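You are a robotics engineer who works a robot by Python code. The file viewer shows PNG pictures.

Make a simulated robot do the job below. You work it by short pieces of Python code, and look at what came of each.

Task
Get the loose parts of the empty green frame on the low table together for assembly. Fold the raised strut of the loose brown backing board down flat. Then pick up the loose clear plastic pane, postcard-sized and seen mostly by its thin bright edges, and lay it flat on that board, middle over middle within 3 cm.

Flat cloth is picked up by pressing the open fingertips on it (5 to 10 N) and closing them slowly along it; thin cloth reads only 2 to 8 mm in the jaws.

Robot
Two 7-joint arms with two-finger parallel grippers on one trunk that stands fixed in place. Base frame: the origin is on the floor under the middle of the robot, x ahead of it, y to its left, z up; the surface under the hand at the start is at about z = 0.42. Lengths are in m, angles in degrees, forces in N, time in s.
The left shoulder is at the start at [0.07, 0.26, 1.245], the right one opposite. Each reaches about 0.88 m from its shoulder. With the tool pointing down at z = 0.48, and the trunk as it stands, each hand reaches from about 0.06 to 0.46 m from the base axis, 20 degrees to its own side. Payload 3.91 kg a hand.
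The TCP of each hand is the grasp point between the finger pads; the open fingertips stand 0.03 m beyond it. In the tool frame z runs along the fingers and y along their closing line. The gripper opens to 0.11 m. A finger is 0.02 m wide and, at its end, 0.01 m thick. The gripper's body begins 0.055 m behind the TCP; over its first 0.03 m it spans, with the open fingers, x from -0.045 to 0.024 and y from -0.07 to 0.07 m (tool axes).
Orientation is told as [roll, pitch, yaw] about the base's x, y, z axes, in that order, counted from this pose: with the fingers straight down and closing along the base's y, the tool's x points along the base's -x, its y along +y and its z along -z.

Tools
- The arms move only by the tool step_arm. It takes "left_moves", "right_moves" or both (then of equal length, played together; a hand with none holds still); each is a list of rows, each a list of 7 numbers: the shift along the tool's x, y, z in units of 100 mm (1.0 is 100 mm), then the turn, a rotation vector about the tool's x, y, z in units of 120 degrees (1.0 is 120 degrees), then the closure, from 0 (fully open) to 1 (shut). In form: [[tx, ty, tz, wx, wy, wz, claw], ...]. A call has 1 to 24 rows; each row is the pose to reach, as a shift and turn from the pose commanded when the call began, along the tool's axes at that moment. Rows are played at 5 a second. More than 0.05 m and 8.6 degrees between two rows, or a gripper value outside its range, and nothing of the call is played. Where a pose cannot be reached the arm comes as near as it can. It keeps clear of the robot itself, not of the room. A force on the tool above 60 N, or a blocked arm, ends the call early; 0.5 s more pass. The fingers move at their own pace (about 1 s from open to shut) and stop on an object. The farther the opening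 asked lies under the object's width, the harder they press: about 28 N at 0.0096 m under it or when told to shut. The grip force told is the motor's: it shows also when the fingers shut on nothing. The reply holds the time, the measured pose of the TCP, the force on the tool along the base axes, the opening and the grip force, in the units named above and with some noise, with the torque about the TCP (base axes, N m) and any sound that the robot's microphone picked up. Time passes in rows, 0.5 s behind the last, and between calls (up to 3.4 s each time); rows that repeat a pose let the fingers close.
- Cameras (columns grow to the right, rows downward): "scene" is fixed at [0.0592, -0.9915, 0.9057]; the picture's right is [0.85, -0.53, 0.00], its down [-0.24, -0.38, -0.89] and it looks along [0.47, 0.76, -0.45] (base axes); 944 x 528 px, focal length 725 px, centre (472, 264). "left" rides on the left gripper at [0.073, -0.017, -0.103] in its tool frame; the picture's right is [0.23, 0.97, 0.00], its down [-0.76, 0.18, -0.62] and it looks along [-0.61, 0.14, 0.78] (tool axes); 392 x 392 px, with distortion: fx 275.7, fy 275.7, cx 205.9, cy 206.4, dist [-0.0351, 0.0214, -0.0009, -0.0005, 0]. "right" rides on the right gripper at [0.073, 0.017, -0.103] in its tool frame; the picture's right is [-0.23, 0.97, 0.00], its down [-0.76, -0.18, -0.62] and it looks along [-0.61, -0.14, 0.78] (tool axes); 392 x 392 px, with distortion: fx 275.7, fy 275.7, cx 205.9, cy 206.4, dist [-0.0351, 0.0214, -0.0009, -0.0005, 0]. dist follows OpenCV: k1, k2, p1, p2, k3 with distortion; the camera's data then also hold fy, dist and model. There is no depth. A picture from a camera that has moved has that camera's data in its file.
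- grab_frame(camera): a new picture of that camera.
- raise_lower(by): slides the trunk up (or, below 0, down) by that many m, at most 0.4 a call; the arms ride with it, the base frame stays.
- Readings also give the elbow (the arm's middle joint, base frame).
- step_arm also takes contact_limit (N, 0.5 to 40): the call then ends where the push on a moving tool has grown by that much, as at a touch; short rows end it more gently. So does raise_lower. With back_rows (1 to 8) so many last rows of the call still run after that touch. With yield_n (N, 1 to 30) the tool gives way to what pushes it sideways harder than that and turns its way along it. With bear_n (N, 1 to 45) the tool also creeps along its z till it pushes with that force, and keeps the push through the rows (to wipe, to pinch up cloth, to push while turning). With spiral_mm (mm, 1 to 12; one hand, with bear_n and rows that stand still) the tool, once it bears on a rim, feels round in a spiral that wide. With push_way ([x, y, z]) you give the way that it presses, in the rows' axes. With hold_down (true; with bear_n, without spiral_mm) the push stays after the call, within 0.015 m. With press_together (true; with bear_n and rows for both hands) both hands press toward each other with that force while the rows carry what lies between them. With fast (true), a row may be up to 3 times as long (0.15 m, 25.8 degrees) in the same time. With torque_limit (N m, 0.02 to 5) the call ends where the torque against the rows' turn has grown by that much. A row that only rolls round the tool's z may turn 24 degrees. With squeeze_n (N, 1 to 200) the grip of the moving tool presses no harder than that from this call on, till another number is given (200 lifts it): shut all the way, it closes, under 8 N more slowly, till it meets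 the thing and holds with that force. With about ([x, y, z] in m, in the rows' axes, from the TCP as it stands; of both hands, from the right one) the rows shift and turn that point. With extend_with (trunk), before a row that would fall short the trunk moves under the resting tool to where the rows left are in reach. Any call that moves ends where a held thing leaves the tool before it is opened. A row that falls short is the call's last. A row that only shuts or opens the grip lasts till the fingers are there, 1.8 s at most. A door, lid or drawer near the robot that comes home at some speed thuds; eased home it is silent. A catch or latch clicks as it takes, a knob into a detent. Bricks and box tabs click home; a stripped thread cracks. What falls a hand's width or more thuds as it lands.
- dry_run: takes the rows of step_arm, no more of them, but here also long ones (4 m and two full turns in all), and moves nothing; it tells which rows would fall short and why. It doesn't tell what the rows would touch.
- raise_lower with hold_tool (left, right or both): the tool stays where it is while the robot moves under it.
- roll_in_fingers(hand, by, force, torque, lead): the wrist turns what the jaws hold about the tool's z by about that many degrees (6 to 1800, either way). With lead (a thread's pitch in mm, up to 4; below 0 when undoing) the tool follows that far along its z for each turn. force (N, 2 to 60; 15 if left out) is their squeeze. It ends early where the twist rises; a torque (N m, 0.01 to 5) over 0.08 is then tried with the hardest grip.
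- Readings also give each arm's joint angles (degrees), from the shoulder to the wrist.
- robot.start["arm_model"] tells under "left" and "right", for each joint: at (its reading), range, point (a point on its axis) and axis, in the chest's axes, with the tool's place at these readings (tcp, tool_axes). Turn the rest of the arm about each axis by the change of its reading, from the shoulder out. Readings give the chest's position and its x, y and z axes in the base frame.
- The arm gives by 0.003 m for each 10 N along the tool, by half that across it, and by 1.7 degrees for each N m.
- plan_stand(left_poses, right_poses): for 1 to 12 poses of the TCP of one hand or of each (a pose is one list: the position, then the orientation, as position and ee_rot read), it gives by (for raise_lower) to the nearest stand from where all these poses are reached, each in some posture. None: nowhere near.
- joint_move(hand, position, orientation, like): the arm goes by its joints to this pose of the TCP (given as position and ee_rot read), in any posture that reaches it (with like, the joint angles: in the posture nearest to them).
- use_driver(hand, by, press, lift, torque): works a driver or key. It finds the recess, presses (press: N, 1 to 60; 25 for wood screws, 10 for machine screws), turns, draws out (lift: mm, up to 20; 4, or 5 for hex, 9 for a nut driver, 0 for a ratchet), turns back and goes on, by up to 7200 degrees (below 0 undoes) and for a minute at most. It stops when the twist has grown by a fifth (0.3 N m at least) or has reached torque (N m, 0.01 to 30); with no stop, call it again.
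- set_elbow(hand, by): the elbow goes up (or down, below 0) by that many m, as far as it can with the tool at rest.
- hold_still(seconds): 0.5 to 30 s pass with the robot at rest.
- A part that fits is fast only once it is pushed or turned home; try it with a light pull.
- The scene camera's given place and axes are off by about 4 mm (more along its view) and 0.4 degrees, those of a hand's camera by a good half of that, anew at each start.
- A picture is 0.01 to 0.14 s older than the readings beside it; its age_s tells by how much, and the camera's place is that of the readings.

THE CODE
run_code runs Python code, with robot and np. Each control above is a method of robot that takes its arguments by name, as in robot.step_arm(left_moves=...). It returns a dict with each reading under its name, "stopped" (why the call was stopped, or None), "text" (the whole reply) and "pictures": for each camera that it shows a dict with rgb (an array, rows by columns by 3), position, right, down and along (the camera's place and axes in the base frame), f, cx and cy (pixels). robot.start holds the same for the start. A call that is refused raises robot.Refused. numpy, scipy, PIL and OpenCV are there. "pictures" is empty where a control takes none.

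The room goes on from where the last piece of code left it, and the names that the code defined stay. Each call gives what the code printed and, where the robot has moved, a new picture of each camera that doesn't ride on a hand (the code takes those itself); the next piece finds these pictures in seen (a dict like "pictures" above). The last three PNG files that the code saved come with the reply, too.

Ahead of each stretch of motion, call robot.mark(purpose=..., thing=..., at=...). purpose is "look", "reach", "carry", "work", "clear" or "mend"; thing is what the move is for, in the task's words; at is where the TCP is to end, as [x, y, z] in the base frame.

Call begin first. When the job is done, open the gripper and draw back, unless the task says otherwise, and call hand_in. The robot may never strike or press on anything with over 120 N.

Request:
begin()

```text
The code runs in /workdir/runs/start0.
clock: 0.0
left_position: [0.3865, -0.0075, 0.7463]
left_ee_rot: [0.0, 0.0, -0.1]
left_ft_force: [1.2, -0.6, -0.7]
left_wrist_torque: [0.0, -0.01, 0.0]
left_width: 0.1102
left_grasp_force: 0.0
left_joint angles: [9.9, -7.0, -41.8, 94.1, 5.0, -106.2, 37.4]
left_elbow: [0.1559, 0.1902, 0.881]
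right_position: [0.2788, -0.4077, 0.7301]
right_ee_rot: [0.0, 0.0, 0.0]
right_ft_force: [-0.1, 0.4, 0.5]
right_wrist_torque: [0.02, 0.0, 0.04]
right_width: 0.1101
right_grasp_force: 0.0
right_joint angles: [-15.0, 4.8, 16.2, 117.1, 32.3, -106.3, -45.8]
right_elbow: [0.0016, -0.3, 0.8732]
trunk travel left (down, up): [-0.755, 0.185]
chest position: [0.0001, -0.0005, 1.2444]
chest axes: [[1.0, 0.0002, -0.0001], [-0.0002, 1.0, 0.0001], [0.0001, -0.0001, 1.0]]
at 0 s; pictures: scene
```

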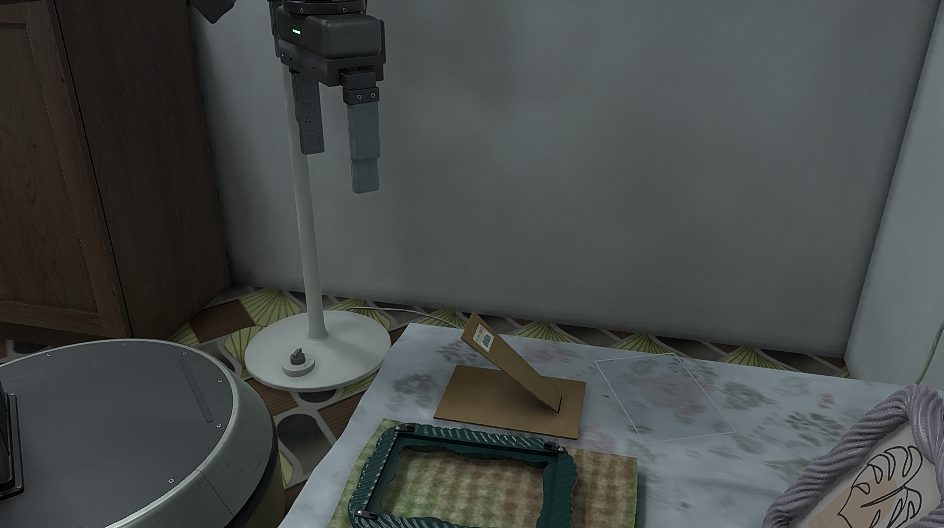

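```python
from PIL import Image
import cv2, json
print(robot.start.keys())
print(robot.start['arm_model'])
P={}
for c in ['scene','left','right']:
    r=robot.grab_frame(camera=c)
    p=r['pictures'][c]; P[c]=p
    print(c,{k:v for k,v in p.items() if k!='rgb'})
im=Image.fromarray(P['scene']['rgb']).crop((400,290,780,470)).resize((1520,720),Image.LANCZOS); im.save('a.png')
Image.fromarray(P['left']['rgb']).resize((784,784),Image.LANCZOS).save('l.png')
Image.fromarray(P['right']['rgb']).resize((784,784),Image.LANCZOS).save('r.png')
```

```text
dict_keys(['stopped', 'text', 'clock', 'left_position', 'left_ee_rot', 'left_ft_force', 'left_wrist_torque', 'left_width', 'left_grasp_force', 'left_joint angles', 'left_elbow', 'right_position', 'right_ee_rot', 'right_ft_force', 'right_wrist_torque', 'right_width', 'right_grasp_force', 'right_joint angles', 'right_elbow', 'trunk travel left (down, up)', 'chest position', 'chest axes', 'pictures', 'arm_model'])
{'left': {'at': [9.85, -7.02, -41.76, 94.11, 4.99, -106.17, 37.45], 'range': [[-66.0, 170.0], [-23.0, 147.0], [-147.0, 147.0], [2.0, 144.0], [-84.0, 84.0], [-115.0, 115.0], [-172.0, 172.0]], 'point': [[0.0699, 0.188, 0.0001], [0.0699, 0.2603, 0.0], [0.0892, 0.2464, -0.111], [0.1566, 0.1935, -0.3635], [0.3275, 0.0373, -0.3289], [0.3866, -0.008, -0.3073], [0.3866, -0.008, -0.3623]], 'axis': [[0.0, -1.0, 0.0001], [0.9852, 0.0, 0.1712], [-0.1699, 0.1224, 0.9778], [-0.6718, -0.7403, -0.0241], [-0.2211, 0.1694, 0.9604], [-0.6078, -0.7941, 0.0001], [0.0, 0.0001, 1.0]], 'slides': [False, False, False, False, False, False, False], 'tcp': [0.3866, -0.008, -0.4973], 'tool_axes': [[-1.0, -0.0002, 0.0], [-0.0002, 1.0, -0.0001], [0.0, -0.0001, -1.0]]}, 'right': {'at': [-15.01, 4.77, 16.18, 117.05, 32.29, -106.27, -45.84], 'range': [[-66.0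, 170.0], [-23.0, 147.0], [-147.0, 147.0], [2.0, 144.0], [-84.0, 84.0], [-115.0, 115.0], [-172.0, 172.0]], 'point': [[0.0699, -0.1876, 0.0001], [0.0699, -0.26, 0.0001], [0.0406, -0.2694, -0.1092], [0.0012, -0.3001, -0.3711], [0.2275, -0.3549, -0.3461], [0.2794, -0.4083, -0.3244], [0.2793, -0.4083, -0.3794]], 'axis': [[0.0, -1.0, 0.0001], [-0.9659, 0.0, 0.2589], [-0.258, -0.0833, -0.9625], [-0.2484, -0.9571, 0.1494], [0.1949, -0.2005, -0.9601], [-0.7169, -0.6972, 0.0001], [-0.0004, 0.0003, -1.0]], 'slides': [False, False, False, False, False, False, False], 'tcp': [0.2793, -0.4082, -0.5144], 'tool_axes': [[-1.0, -0.0006, 0.0004], [-0.0006, 1.0, 0.0003], [-0.0004, 0.0003, -1.0]]}}
scene {'position': array([ 0.0592, -0.9915,  0.9057]), 'right': array([ 0.85  , -0.5269,  0.    ]), 'down': array([-0.2354, -0.3797, -0.8947]), 'along': array([ 0.4714,  0.7604, -0.4468]), 'f': 725.3, 'cx': 472.0, 'cy': 264.0, 'age_s': 0.025}
left {'position': array([ 0.3136, -0.0254,  0.8506]), 'right': array([-2.270e-01,  9.739e-01, -5.000e-04]), 'down': array([0.761 , 0.1777, 0.6239]), 'along': array([ 0.6077,  0.1412, -0.7814]), 'f': 275.7, 'cx': 205.9, 'cy': 206.4, 'fy': 275.7, 'dist': array([-0.0351,  0.0214, -0.0009, -0.0005,  0.    ]), 'model': 'radial', 'age_s': 0.03}
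right {'position': array([ 0.2066, -0.3904,  0.8321]), 'right': array([0.2278, 0.9737, 0.0011]), 'down': array([ 0.7613, -0.1788,  0.6232]), 'along': array([ 0.6071, -0.141 , -0.782 ]), 'f': 275.7, 'cx': 205.9, 'cy': 206.4, 'fy': 275.7, 'dist': array([-0.0351,  0.0214, -0.0009, -0.0005,  0.    ]), 'model': 'radial', 'age_s': 0.05}
at 0 s; pictures: a.png, l.png, r.png
```

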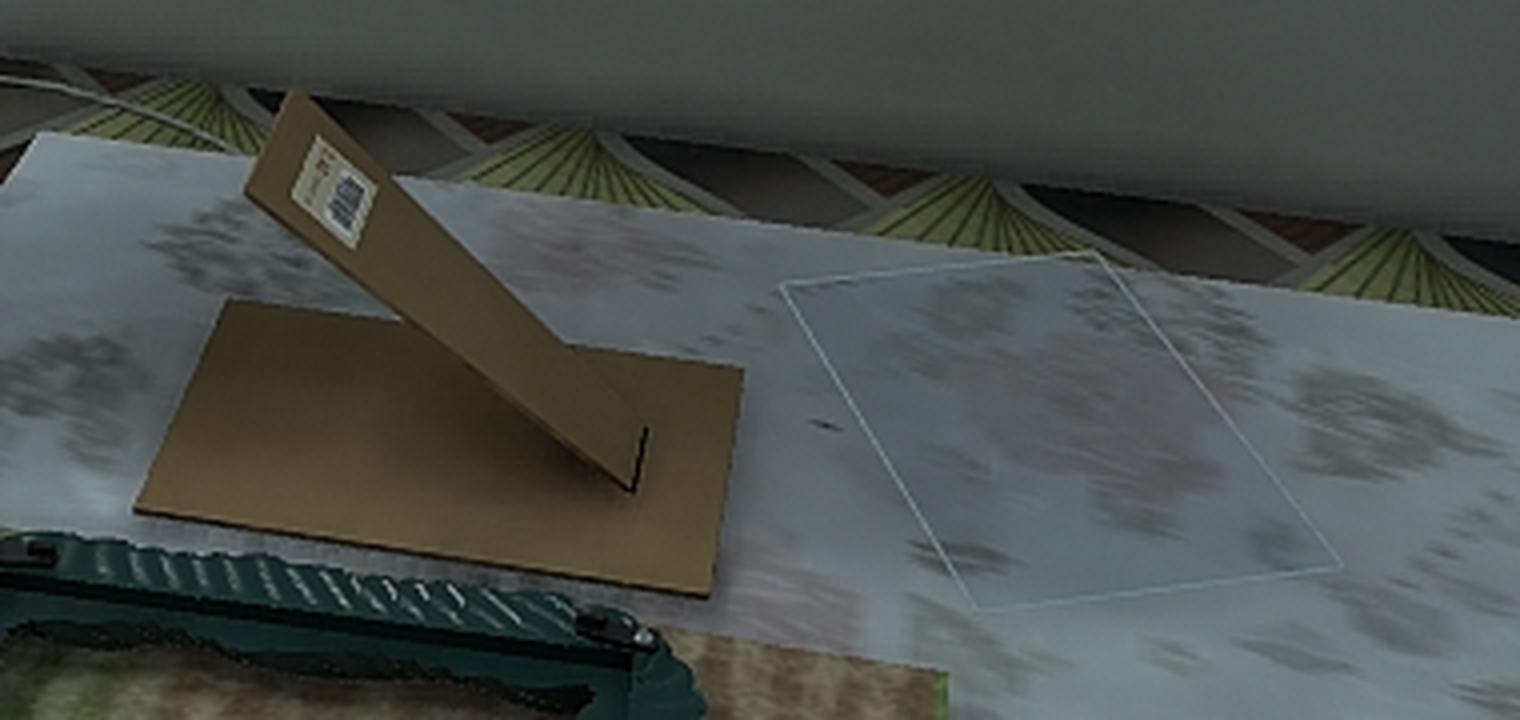

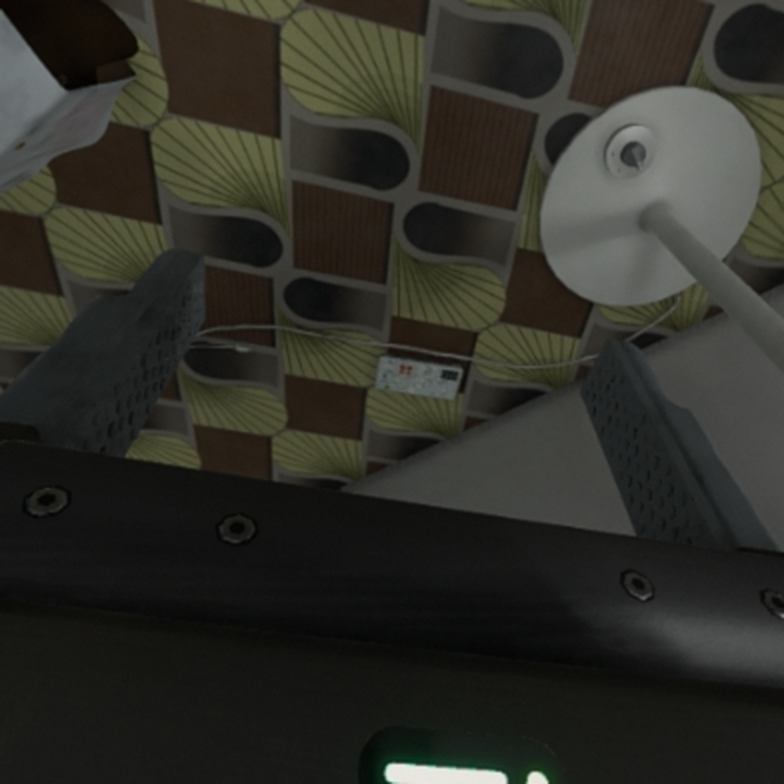

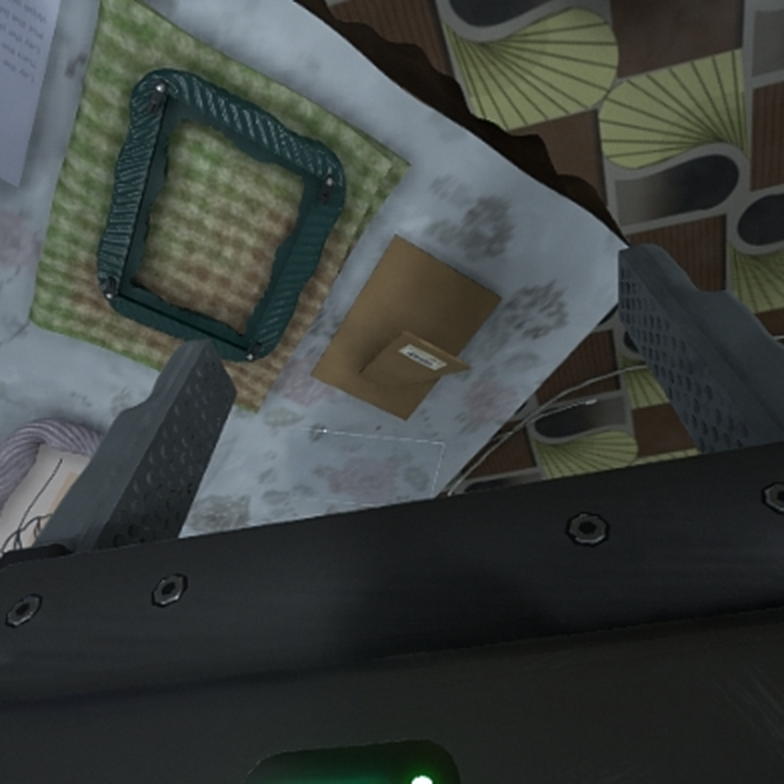

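```python
def ray(p,u,v):
    if 'dist' in p:
        K=np.array([[p['f'],0,p['cx']],[0,p['fy'],p['cy']],[0,0,1]])
        x,y=cv2.undistortPoints(np.array([[[u,v]]],float),K,np.array(p['dist']))[0,0]
    else: x,y=(u-p['cx'])/p['f'],(v-p['cy'])/p['f']
    d=p['along']+x*p['right']+y*p['down']
    return np.array(p['position']),d/np.linalg.norm(d)
def onz(p,u,v,z):
    o,d=ray(p,u,v); return o+d*(z-o[2])/d[2]
def proj(p,X):
    q=np.array(X)-p['position']; x,y=q@p['right']/(q@p['along']),q@p['down']/(q@p['along'])
    if 'dist' in p:
        k1,k2,p1,p2,k3=p['dist']; r2=x*x+y*y; s=1+k1*r2+k2*r2*r2
        x,y=x*s+2*p1*x*y+p2*(r2+2*x*x),y*s+p1*(r2+2*y*y)+2*p2*x*y
    return np.array([p['cx']+p['f']*x,p['cy']+p['f']*y])
def tri(obs):
    A=np.zeros((3,3));b=np.zeros(3);R=[]
    for p,u,v in obs:
        o,d=ray(p,u,v);M=np.eye(3)-np.outer(d,d);A+=M;b+=M@o;R.append((o,M))
    X=np.linalg.solve(A,b)
    return X,[round(float(np.linalg.norm(M@(X-o))),4) for o,M in R]
np.set_printoptions(precision=4,suppress=True)
S=P['scene'];R=P['right']
s=lambda u,v:(400+(u+.5)/4-.5,290+(v+.5)/4-.5)
r=lambda u,v:((u+.5)/2-.5,(v+.5)/2-.5)
pairs={'b_nl':((135,509),(396,236)),'b_fl':((229,299),(501,298)),'b_fr':((744,368),(407,420)),'b_nr':((710,594),(312,374)),
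'tipn':((245,191),(405,332)),'tipf':((294,88),(470,368)),'hn':((633,490),(361,371)),'pane_fl':((781,287),(444,442)),'tabl':((38,132),(632,250)),'cloth':((948,673),(257,412))}
for k,(a,b) in pairs.items():
    print(k,*tri([(S,*s(*a)),(R,*r(*b))]))
for z in (0.415,0.42,0.425):
    C=[onz(S,*s(*a),z) for a in [(781,287),(1095,252),(1342,567),(979,610)]]
    print(z,np.array(C),[np.linalg.norm(C[i]-C[(i+1)%4]) for i in range(4)])
print([onz(S,*s(*a),.42) for a in [(38,132),(740,220),(1095,263),(1519,320)]])
Image.fromarray(R['rgb']).crop((130,100,270,270)).resize((980,1190),Image.LANCZOS).save('r.png')
Image.fromarray(S['rgb']).resize((1888,1056),Image.LANCZOS).save('a.png')
```

```text
b_nl [ 0.3562 -0.438   0.4098] [0.0028, 0.0028]
b_fl [ 0.4283 -0.3653  0.4095] [0.0024, 0.0024]
b_fr [ 0.5382 -0.473   0.4093] [0.0029, 0.0029]
b_nr [ 0.4656 -0.5459  0.4094] [0.0021, 0.0021]
tipn [ 0.3908 -0.4384  0.4996] [0.0025, 0.0025]
tipf [ 0.43   -0.3997  0.4998] [0.0028, 0.0028]
hn [ 0.4743 -0.5012  0.4088] [0.0012, 0.0012]
pane_fl [ 0.5775 -0.4435  0.4064] [0.0029, 0.0029]
tabl [ 0.4134 -0.2599  0.4151] [0.0032, 0.0032]
cloth [ 0.4888 -0.6082  0.4193] [0.0023, 0.0023]
0.415 [[ 0.5645 -0.4547  0.415 ]
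 [ 0.658  -0.4906  0.415 ]
 [ 0.6041 -0.6297  0.415 ]
 [ 0.5124 -0.5925  0.415 ]] [np.float64(0.10012787573872199), np.float64(0.1492200452469962), np.float64(0.09896248435975673), np.float64(0.14733596415395142)]
0.42 [[ 0.5594 -0.4602  0.42  ]
 [ 0.6519 -0.4957  0.42  ]
 [ 0.5986 -0.6334  0.42  ]
 [ 0.5078 -0.5966  0.42  ]] [np.float64(0.09910762022885118), np.float64(0.14769956384036265), np.float64(0.09795410363467258), np.float64(0.14583468063903432)]
0.425 [[ 0.5542 -0.4657  0.425 ]
 [ 0.6458 -0.5008  0.425 ]
 [ 0.593  -0.6371  0.425 ]
 [ 0.5032 -0.6007  0.425 ]] [np.float64(0.09808736471898044), np.float64(0.14617908243372943), np.float64(0.09694572290958847), np.float64(0.14433339712411736)]
[array([ 0.4135, -0.266 ,  0.42  ]), array([ 0.5724, -0.4257,  0.42  ]), array([ 0.6475, -0.4999,  0.42  ]), array([ 0.7303, -0.586 ,  0.42  ])]
at 0 s; pictures: r.png, a.png
```

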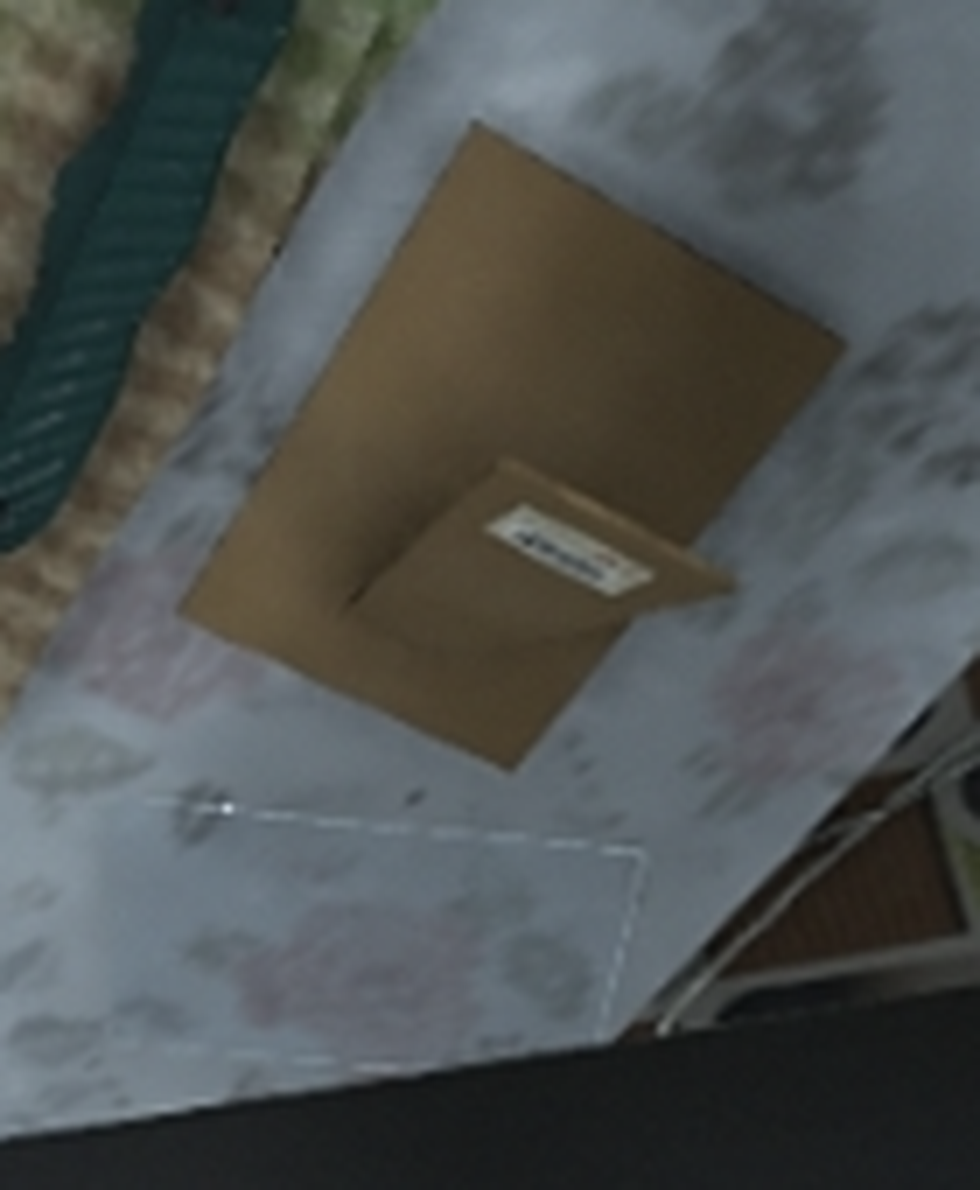

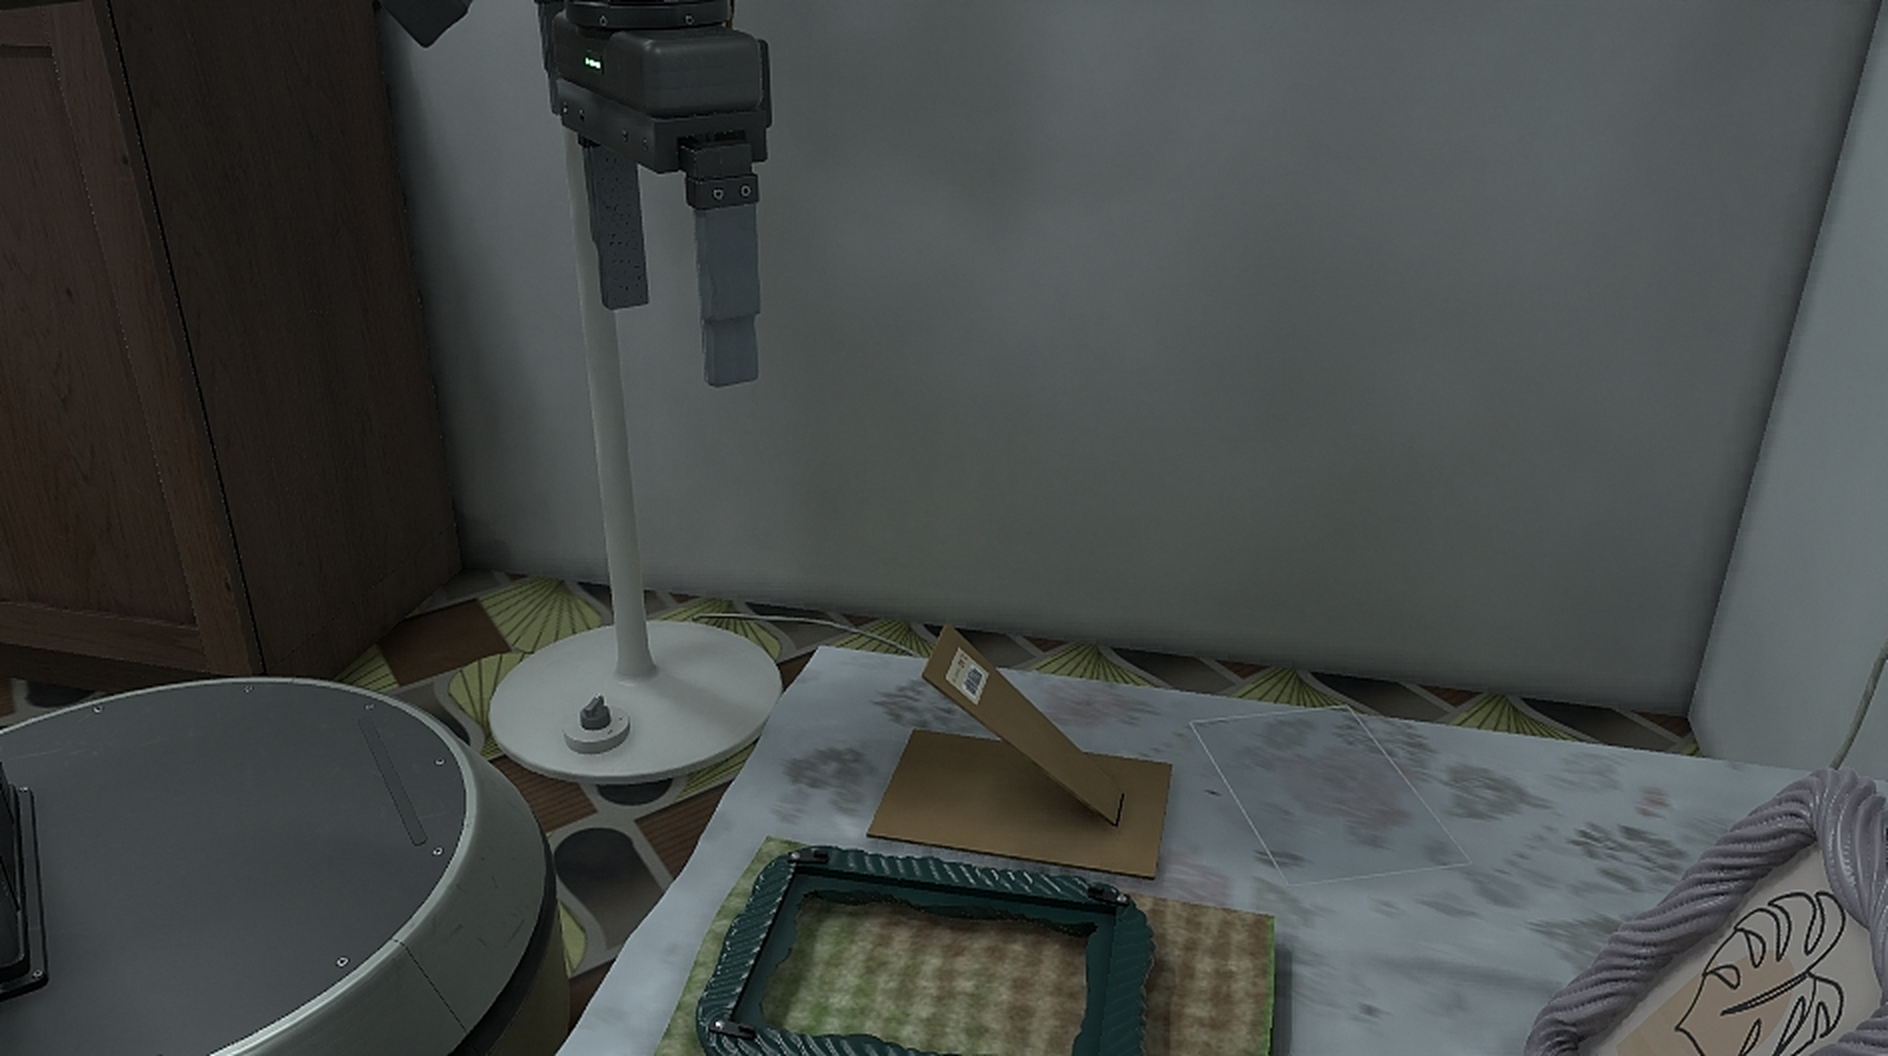

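```python
from scipy.spatial.transform import Rotation as Rot, Slerp
def avg(c,n=8):
    ps=[robot.grab_frame(camera=c)['pictures'][c] for _ in range(n)]
    p=dict(ps[-1]); p['f32']=np.mean([q['rgb'].astype(np.float32) for q in ps],0); p['rgb']=p['f32'].round().astype(np.uint8)
    for k in ('position','right','down','along'): p[k]=np.mean([q[k] for q in ps],0)
    return p
def crop(p,box,k,name,gain=1.0,pts=None):
    a=np.clip(p['rgb'].astype(float)*gain,0,255).astype(np.uint8)
    im=np.array(Image.fromarray(a).crop(box).resize(((box[2]-box[0])*k,(box[3]-box[1])*k),Image.BICUBIC))
    if pts is not None:
        for X in pts:
            u,v=proj(p,X); cv2.circle(im,(int(round((u-box[0]+.5)*k-.5)),int(round((v-box[1]+.5)*k-.5))),3,(255,0,0),-1)
    Image.fromarray(im).save(name)
S0=avg('scene');R0p=avg('right')
crop(S0,(425,300,600,445),8,'a.png',1.6)
crop(S0,(585,340,745,450),8,'b.png',1.6)
crop(S0,(280,90,400,205),8,'c.png',2)
for z in (.409,.412,.415):
    print(z,onz(S,*s(633,490),z),onz(S,*s(646,428),z),[onz(S,*s(*a),z) for a in [(135,509),(229,299),(744,368),(710,594)]])
poses=[[.43,-.44,.55,0,0,-44.4],[.41,-.42,.44,0,0,-44.4],[.59,-.535,.435,0,0,-111],[.59,-.535,.53,0,0,-111],[.447,-.455,.44,0,0,-44.4]]
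print(robot.plan_stand(right_poses=poses)['text'])
print(onz(S,318,335,0.03))
```

```text
0.409 [ 0.4726 -0.5019  0.409 ] [ 0.4928 -0.4819  0.409 ] [array([ 0.3535, -0.4377,  0.409 ]), array([ 0.4257, -0.3658,  0.409 ]), array([ 0.5345, -0.4743,  0.409 ]), array([ 0.4632, -0.5464,  0.409 ])]
0.412 [ 0.4701 -0.5049  0.412 ] [ 0.4901 -0.485   0.412 ] [array([ 0.3518, -0.441 ,  0.412 ]), array([ 0.4235, -0.3696,  0.412 ]), array([ 0.5316, -0.4775,  0.412 ]), array([ 0.4607, -0.5491,  0.412 ])]
0.415 [ 0.4676 -0.5079  0.415 ] [ 0.4875 -0.4881  0.415 ] [array([ 0.35  , -0.4444,  0.415 ]), array([ 0.4213, -0.3733,  0.415 ]), array([ 0.5287, -0.4806,  0.415 ]), array([ 0.4583, -0.5518,  0.415 ])]
by: -0.5
[0.4982 0.377  0.03  ]
at 0 s; pictures: scene, a.png, b.png, c.png
```

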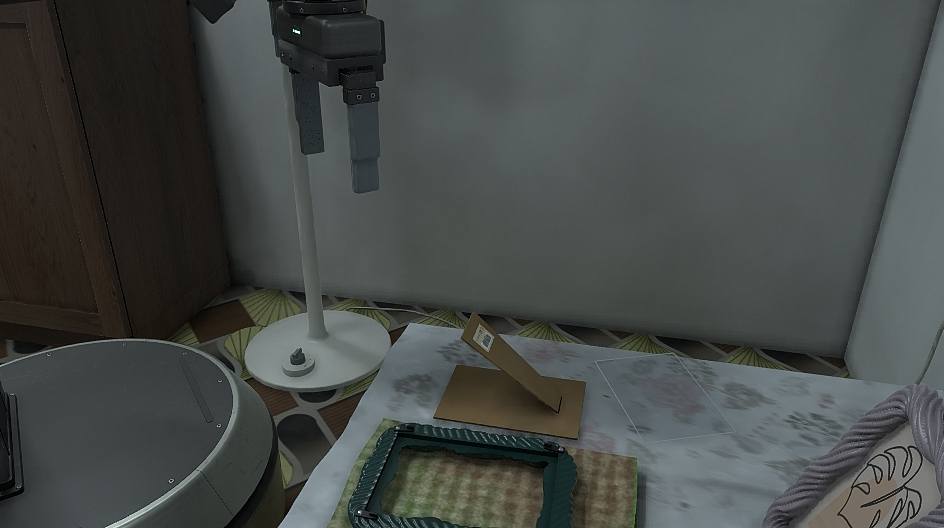

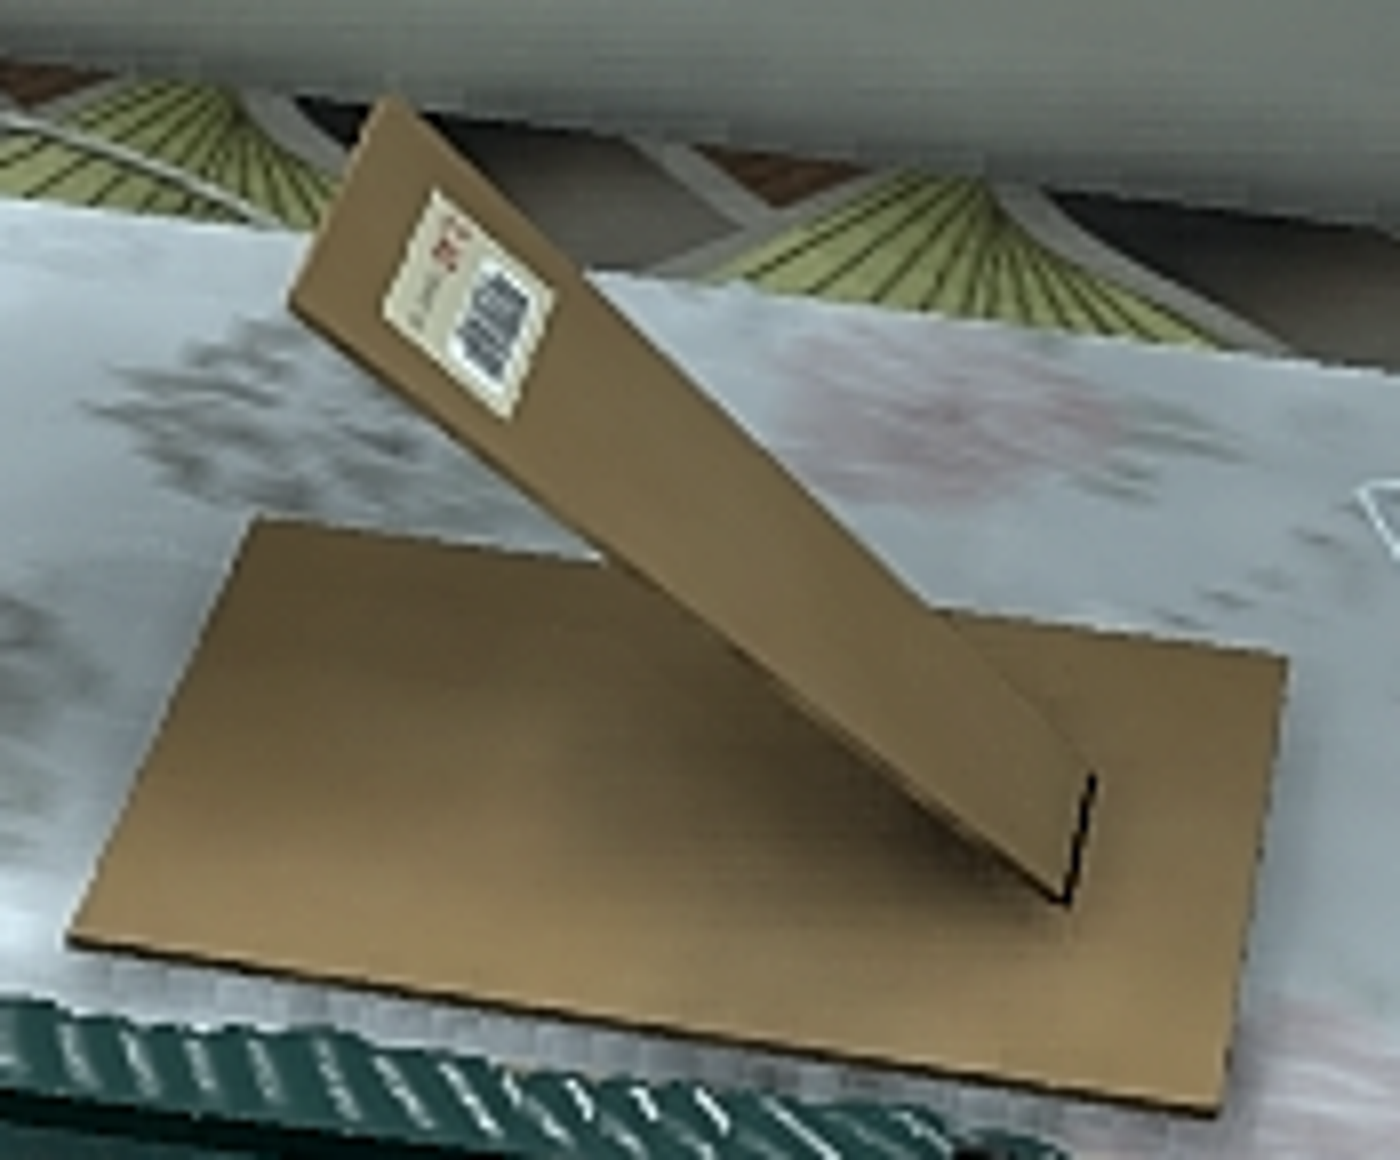

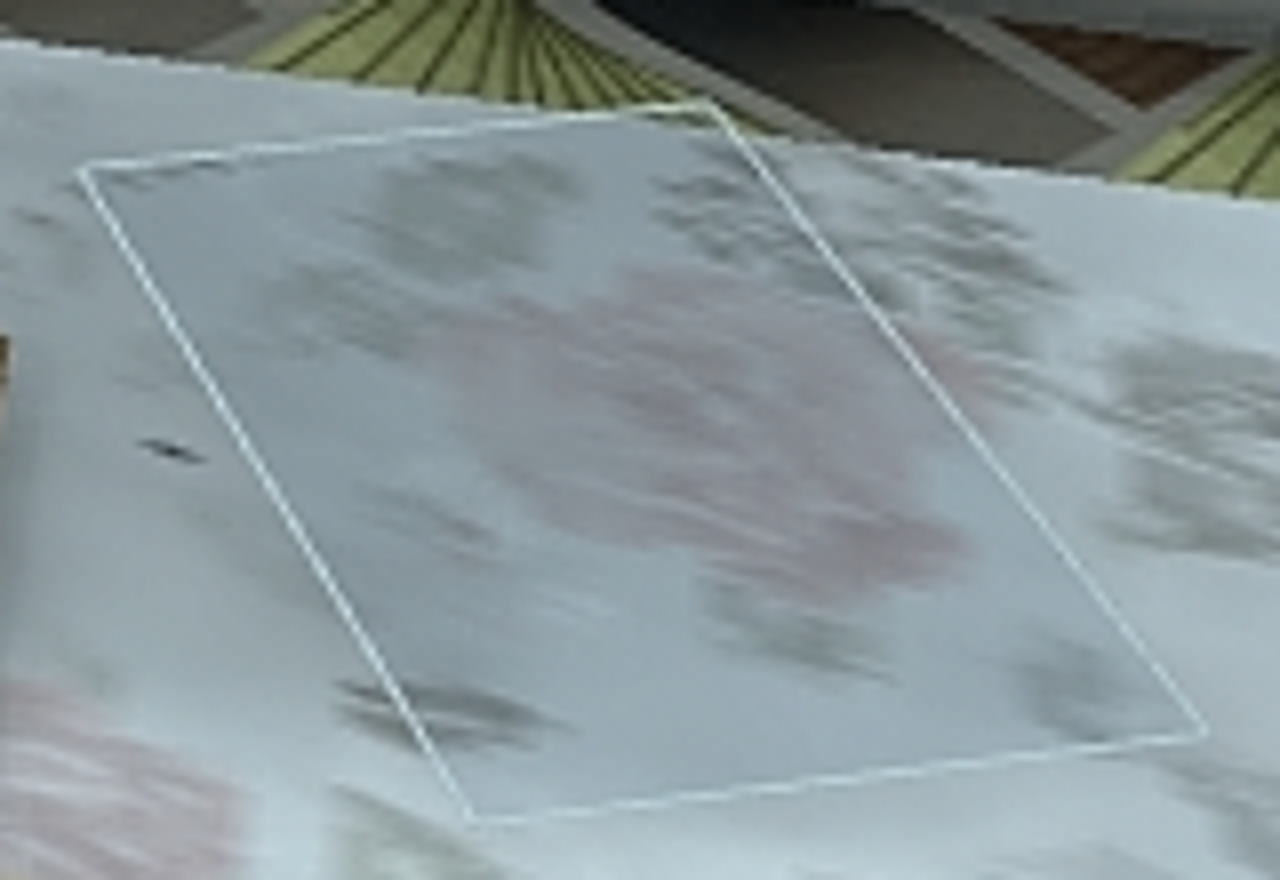

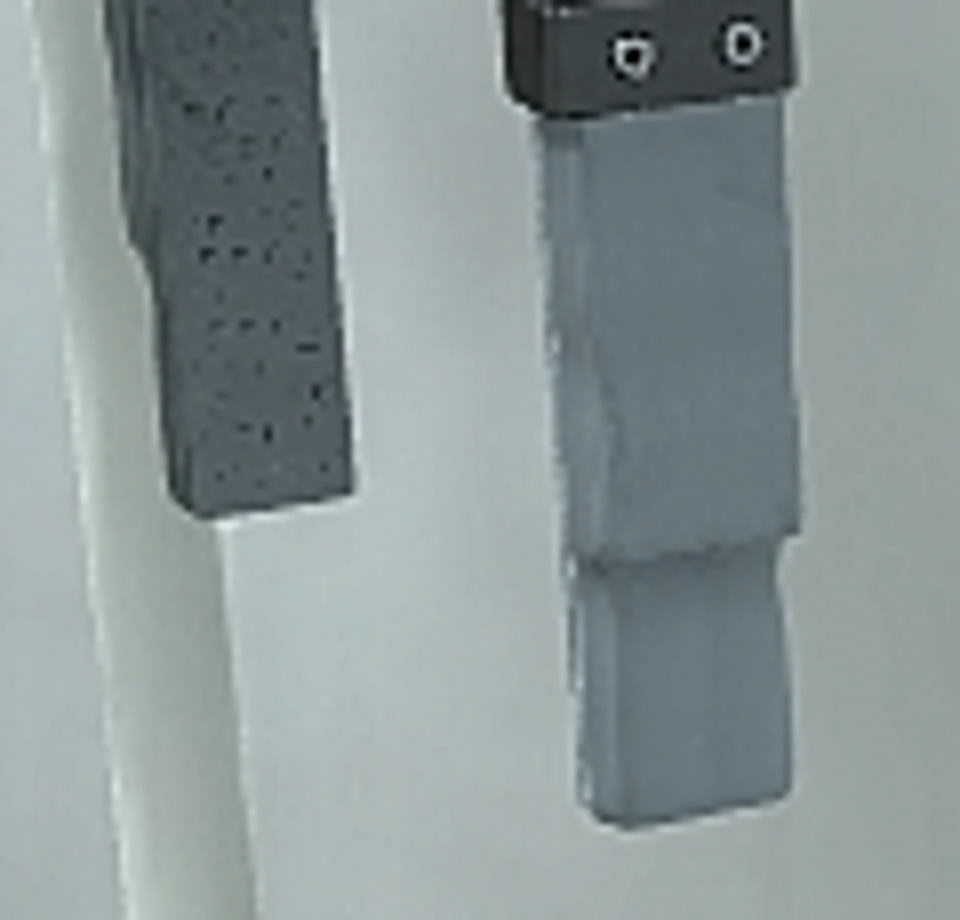

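```python
from scipy.optimize import least_squares
for p in poses+[[.59,-.535,.435,0,0,69],[.597,-.515,.435,0,0,-111]]:
    print(p,robot.plan_stand(right_poses=[p])['text'])
R0=np.diag([-1.,1,-1])
def RR(rpy): return Rot.from_euler('xyz',rpy,degrees=True).as_matrix()@R0
M=robot.start['arm_model']['right']
def fk(q,M=M):
    Rm=np.eye(3);t=np.zeros(3);pts=[]
    for i in range(7):
        a=np.array(M['axis'][i]);p=np.array(M['point'][i]);pts.append(Rm@p+t)
        Ri=Rot.from_rotvec(a/np.linalg.norm(a)*np.radians(q[i]-M['at'][i])).as_matrix()
        t=t+Rm@(p-Ri@p);Rm=Rm@Ri
    return Rm@np.array(M['tcp'])+t,Rm@np.array(M['tool_axes']).T,pts
def ik(pos,rpy,cz,q0):
    lo,hi=np.array(M['range']).T
    def f(q):
        t,Rm,_=fk(q)
        return np.r_[(t+[0,0,cz]-pos)*1000,Rot.from_matrix(Rm@RR(rpy).T).as_rotvec()*200,(q-q0)*0.003]
    r=least_squares(f,q0,bounds=(lo,hi)); return r.x.round(1),np.abs(r.fun[:6]).max().round(2),fk(r.x)[2][3]+[0,0,cz]
for by in (-.25,-.3,-.35,-.4,-.5):
    print(by)
    for p in poses: print('  ',*ik(np.array(p[:3]),p[3:],1.2444+by,np.array(M['at'])))
for z in (.25,.3,.35): print([onz(S,u,v,z) for u,v in [(125,340),(240,400),(200,470),(275,430)]])
```

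```text
[0.43, -0.44, 0.55, 0, 0, -44.4] by: -0.2
[0.41, -0.42, 0.44, 0, 0, -44.4] by: -0.3
[0.59, -0.535, 0.435, 0, 0, -111] by: -0.6
[0.59, -0.535, 0.53, 0, 0, -111] by: -0.5
[0.447, -0.455, 0.44, 0, 0, -44.4] by: -0.3
[0.59, -0.535, 0.435, 0, 0, 69] by: -0.6
[0.597, -0.515, 0.435, 0, 0, -111] by: -0.6
-0.25
   [  10.6    5.3   26.1  104.     0.  -115.    17.8] 2.72 [ 0.1666 -0.3083  0.6306]
   [  5.8   7.5   9.2  89.   47.4 -98.8 -12.7] 0.0 [ 0.1379 -0.3143  0.625 ]
   [ 49.7  21.9  17.6  10.4  -0.  -63.   83.2] 1.76 [ 0.3539 -0.4101  0.7921]
   [ 46.3  15.7  18.1  39.2  46.7 -86.3  40.8] 0.0 [ 0.3519 -0.3716  0.7661]
   [ 13.5   7.8  15.2  78.7  44.9 -95.4 -17. ] 0.0 [ 0.1864 -0.3195  0.6381]
-0.3
   [  10.2    5.    26.1  111.1   -0.  -115.    17.8] 23.58 [ 0.1639 -0.3069  0.5797]
   [   4.3   13.1    4.7   98.5   43.  -108.8   -2.9] 0.0 [ 0.128  -0.3483  0.5799]
   [ 47.   15.7  24.3  30.1  34.  -76.3  50. ] 0.0 [ 0.3529 -0.3749  0.719 ]
   [ 46.   18.7   7.4  46.6  56.  -98.9  36.7] 0.0 [ 0.3482 -0.385   0.7185]
   [  11.6   13.4    8.6   88.1   44.  -106.3   -9.7] 0.0 [ 0.1737 -0.3523  0.5912]
-0.35
   [  10.3    5.1   26.1  117.7   -0.  -115.    17.8] 44.29 [ 0.1646 -0.3072  0.5299]
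   [   7.     3.3   25.   107.7    0.  -115.    19.2] 1.47 [ 0.1437 -0.2947  0.5237]
   [ 46.3  15.9  17.1  40.   47.9 -87.5  40.1] 0.0 [ 0.3517 -0.3722  0.6662]
   [  45.5   23.5   -2.3   54.8   56.8 -111.7   40.6] 0.0 [ 0.3395 -0.4099  0.6733]
   [  11.4   16.6    8.1   96.6   36.3 -115.    -0.8] 0.0 [ 0.1712 -0.3724  0.5463]
-0.4
   [  11.1    5.4   26.1  123.4   -0.1 -115.    17.8] 64.68 [ 0.1693 -0.3094  0.4815]
   [   6.4    3.    25.1  115.1   -0.  -115.    19.2] 22.67 [ 0.1396 -0.2927  0.4728]
   [  45.9   19.1    6.2   47.3   56.5 -100.3   36.7] 0.0 [ 0.3475 -0.3872  0.6189]
   [  43.4   20.    19.8   69.     0.1 -115.    83.1] 3.97 [ 0.333  -0.3991  0.6087]
   [  13.5    6.9   26.5  105.    -0.  -115.    17. ] 16.1 [ 0.1842 -0.3191  0.4874]
-0.5
   [  44.1   68.7  -76.   144.    84.  -115.    34.8] 102.59 [ 0.1907 -0.6015  0.6309]
   [   6.8    3.1   25.1  127.9   -0.1 -115.    19.2] 64.49 [ 0.1425 -0.2935  0.3734]
   [  43.7   20.1   19.7   69.1    0.1 -115.    83.1] 5.57 [ 0.3341 -0.3997  0.5103]
   [  51.3   22.4   16.9   68.2    0.1 -115.    83.1] 36.76 [ 0.3589 -0.4128  0.5514]
   [  14.2    7.2   26.5  117.4   -0.  -115.    17.1] 56.84 [ 0.1887 -0.3213  0.3892]
[array([0.1078, 0.1884, 0.25  ]), array([ 0.225 , -0.0763,  0.25  ]), array([ 0.1394, -0.1962,  0.25  ]), array([ 0.247 , -0.1697,  0.25  ])]
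[array([0.1041, 0.0984, 0.3   ]), array([ 0.2123, -0.1461,  0.3   ]), array([ 0.1333, -0.2568,  0.3   ]), array([ 0.2327, -0.2324,  0.3   ])]
[array([0.1004, 0.0085, 0.35  ]), array([ 0.1997, -0.2159,  0.35  ]), array([ 0.1272, -0.3175,  0.35  ]), array([ 0.2184, -0.295 ,  0.35  ])]
at 0 s; pictures: scene
```

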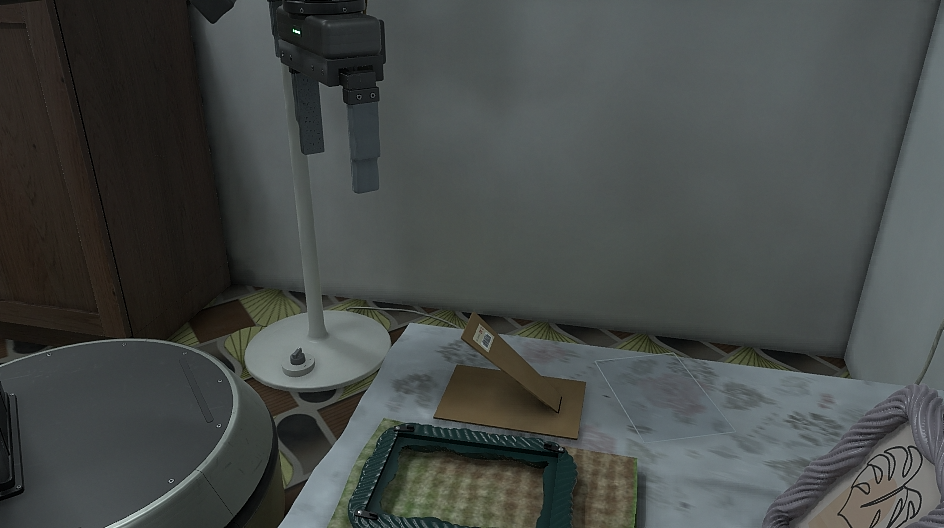

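```python
cmd={'p':np.array(robot.start['right_position']),'R':RR(robot.start['right_ee_rot'])}
def show(r):
    print('t',r['clock'],'stop',r['stopped'],'\n pos',r['right_position'],r['right_ee_rot'],'F',r['right_ft_force'],'T',r['right_wrist_torque'],'w',r['right_width'],r['right_grasp_force'],'\n q',r['right_joint angles'],'elbow',r['right_elbow'],'chest',r['chest position'],'left',r['left_position'])
    for l in r['text'].split('\n'):
        if not l.startswith(('left_','right_','chest','trunk travel','clock')): print('  |',l)
def rows_of(L):
    out=[]
    for p,Rm,c in L:
        out.append([*(cmd['R'].T@(np.array(p)-cmd['p'])/0.1),*(Rot.from_matrix(cmd['R'].T@Rm).as_rotvec(degrees=True)/120),float(c)])
    return [[float(x) for x in r] for r in out]
def play(L,**kw):
    global last
    r=robot.step_arm(right_moves=rows_of(L),**kw); last=r
    if r['stopped'] or 'bear_n' in kw: cmd['p']=np.array(r['right_position']);cmd['R']=RR(r['right_ee_rot'])
    else: cmd['p']=np.array(L[-1][0],float);cmd['R']=L[-1][1]
    show(r); return r
def ease(t): return t*t*(3-2*t)
def line(p1,R1,c0,c1,n,p0=None,Ra=None,via=None):
    p0=cmd['p'] if p0 is None else np.array(p0); Ra=cmd['R'] if Ra is None else Ra; p1=np.array(p1)
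    sl=Slerp([0,1],Rot.from_matrix([Ra,R1])); L=[]
    for i in range(1,n+1):
        t=ease(i/n); pts=[p0]+[np.array(v) for v in (via or [])]+[p1]
        while len(pts)>1: pts=[a+(b-a)*t for a,b in zip(pts,pts[1:])]
        L.append((pts[0],sl(t).as_matrix(),c0+(c1-c0)*i/n))
    return L
def trunk(by,**kw):
    global last
    r=robot.raise_lower(by=by,**kw); last=r; show(r)
    if r['stopped']: cmd['p']=np.array(r['right_position'])
    elif 'hold_tool' not in kw: cmd['p']=cmd['p']+[0,0,by]
    return r
hov=np.array([0.441,-0.449,0.548])
robot.mark(purpose='reach',thing='raised strut of the brown backing board',at=hov.tolist())
trunk(-0.16)
R1p=avg('right',4); S1=avg('scene',4); st1=last
L=line(hov,RR([0,0,-44.7]),0,0.9,10,via=[[0.39,-0.435,0.575]])
d=robot.dry_run(right_moves=rows_of(L)); print(d['text'])
crop(R1p,(0,0,392,280),3,'r.png',1.4)
```

```text
t 2.5 stop None 
 pos [0.2792, -0.4098, 0.5704] [0.0, 0.0, 0.1] F [0.6, -0.2, 0.5] T [-0.01, 0.01, 0.0] w 0.1101 0.1 
 q [-15.0, 4.8, 16.3, 117.1, 32.2, -106.3, -45.8] elbow [0.0029, -0.3023, 0.7156] chest [0.0006, -0.0005, 1.0842] left [0.3873, -0.0081, 0.589]
right hand would fall short: row 2, 3, 4, 5, 6, 7, 8, 9, 10 (row 2: the arm would meet the robot's body; short by 0.019 m and 4.0 degrees; another posture of the arm reaches the last pose; with extend_with the robot looks for a place from which the rows are in reach)
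at 3 s; pictures: scene, r.png
```

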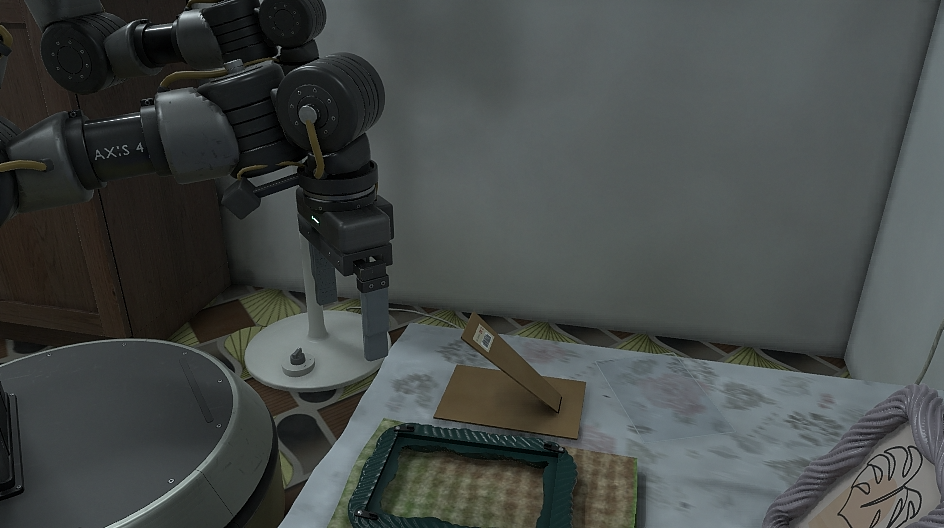

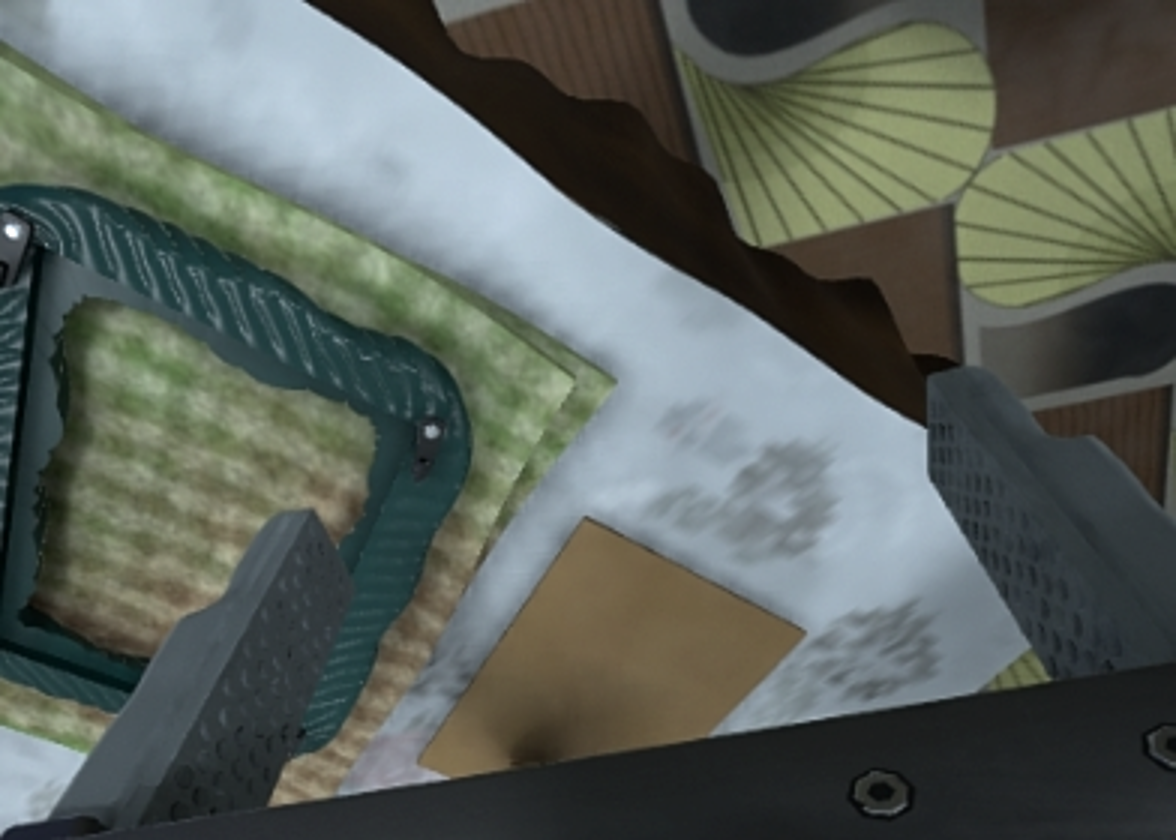

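```python
def dr(seq):
    L=[(np.array(p[:3]),RR([0,0,p[3]]),0) for p in seq]
    print(robot.dry_run(right_moves=rows_of(L))['text'])
for dz in (0.11,0.14,0.18):
    print('dz',dz)
    dr([[.441,-.449,.548,45.3],[.441,-.449,.51,45.3],[.42,-.428,.44,45.3],[.45,-.45,.50,50],[.59,-.535,.46+dz,69],[.59,-.535,.435+dz,69],[.59,-.535,.47+dz,69],[.52,-.495,.47+dz,100],[.48,-.47,.47+dz,120],[.447,-.455,.47+dz,135.3],[.447,-.455,.44+dz,135.3],[.447,-.455,.52+dz,135.3]])
    dr([[.441,-.449,.548,0],[.441,-.449,.52,-44.7],[.42,-.428,.44,-44.7],[.45,-.45,.50,-60],[.59,-.535,.46+dz,-111],[.59,-.535,.435+dz,-111],[.59,-.535,.47+dz,-111],[.52,-.495,.47+dz,-80],[.48,-.47,.47+dz,-60],[.447,-.455,.47+dz,-44.7],[.447,-.455,.44+dz,-44.7],[.447,-.455,.52+dz,-44.7]])
r3=lambda u,v:((u+.5)/3-.5,(v+.5)/3-.5)
r7=lambda u,v:(130+(u+.5)/7-.5,100+(v+.5)/7-.5)
for a,b,c in [((586,517),(476,119),(135,509)),((806,632),(849,346),(229,299)),((418,763),(178,611),(710,594))]:
    print(tri([(R1p,*r3(*a)),(R0p,*r7(*b))]),tri([(R1p,*r3(*a)),(S,*s(*c))]))
```

```text
dz 0.11
every row is in reach
right hand would fall short: row 10 (row 10: the arm would meet the robot's body; short by 0.036 m and 15.0 degrees; another posture of the arm reaches the last pose; with extend_with the robot looks for a place from which the rows are in reach)
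dz 0.14
right hand would fall short: row 12 (row 12: joint 6 at its end (1 is at the shoulder); short by 0.018 m and 0.0 degrees; another posture of the arm reaches the last pose; with extend_with the robot looks for a place from which the rows are in reach)
right hand would fall short: row 9, 12 (row 9: the arm would meet the robot's body; short by 0.031 m and 13.0 degrees; another posture of the arm reaches the last pose; with extend_with the robot looks for a place from which the rows are in reach)
dz 0.18
right hand would fall short: row 10, 12 (row 10: joint 6 at its end (1 is at the shoulder); short by 0.021 m and 9.0 degrees; another posture of the arm reaches the last pose; with extend_with the robot looks for a place from which the rows are in reach)
right hand would fall short: row 10, 11, 12 (row 10: joint 6 at its end (1 is at the shoulder); short by 0.023 m and 10.0 degrees; another posture of the arm reaches the last pose; with extend_with the robot looks for a place from which the rows are in reach)
(array([ 0.3542, -0.4373,  0.4183]), [0.0002, 0.0002]) (array([ 0.3556, -0.4382,  0.4108]), [0.0027, 0.0027])
(array([ 0.4296, -0.3648,  0.4134]), [0.0001, 0.0001]) (array([ 0.4284, -0.3648,  0.4103]), [0.0029, 0.0029])
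(array([ 0.4624, -0.5442,  0.4187]), [0.0004, 0.0004]) (array([ 0.4648, -0.5469,  0.4121]), [0.0032, 0.0032])
at 3 s; pictures: scene
```

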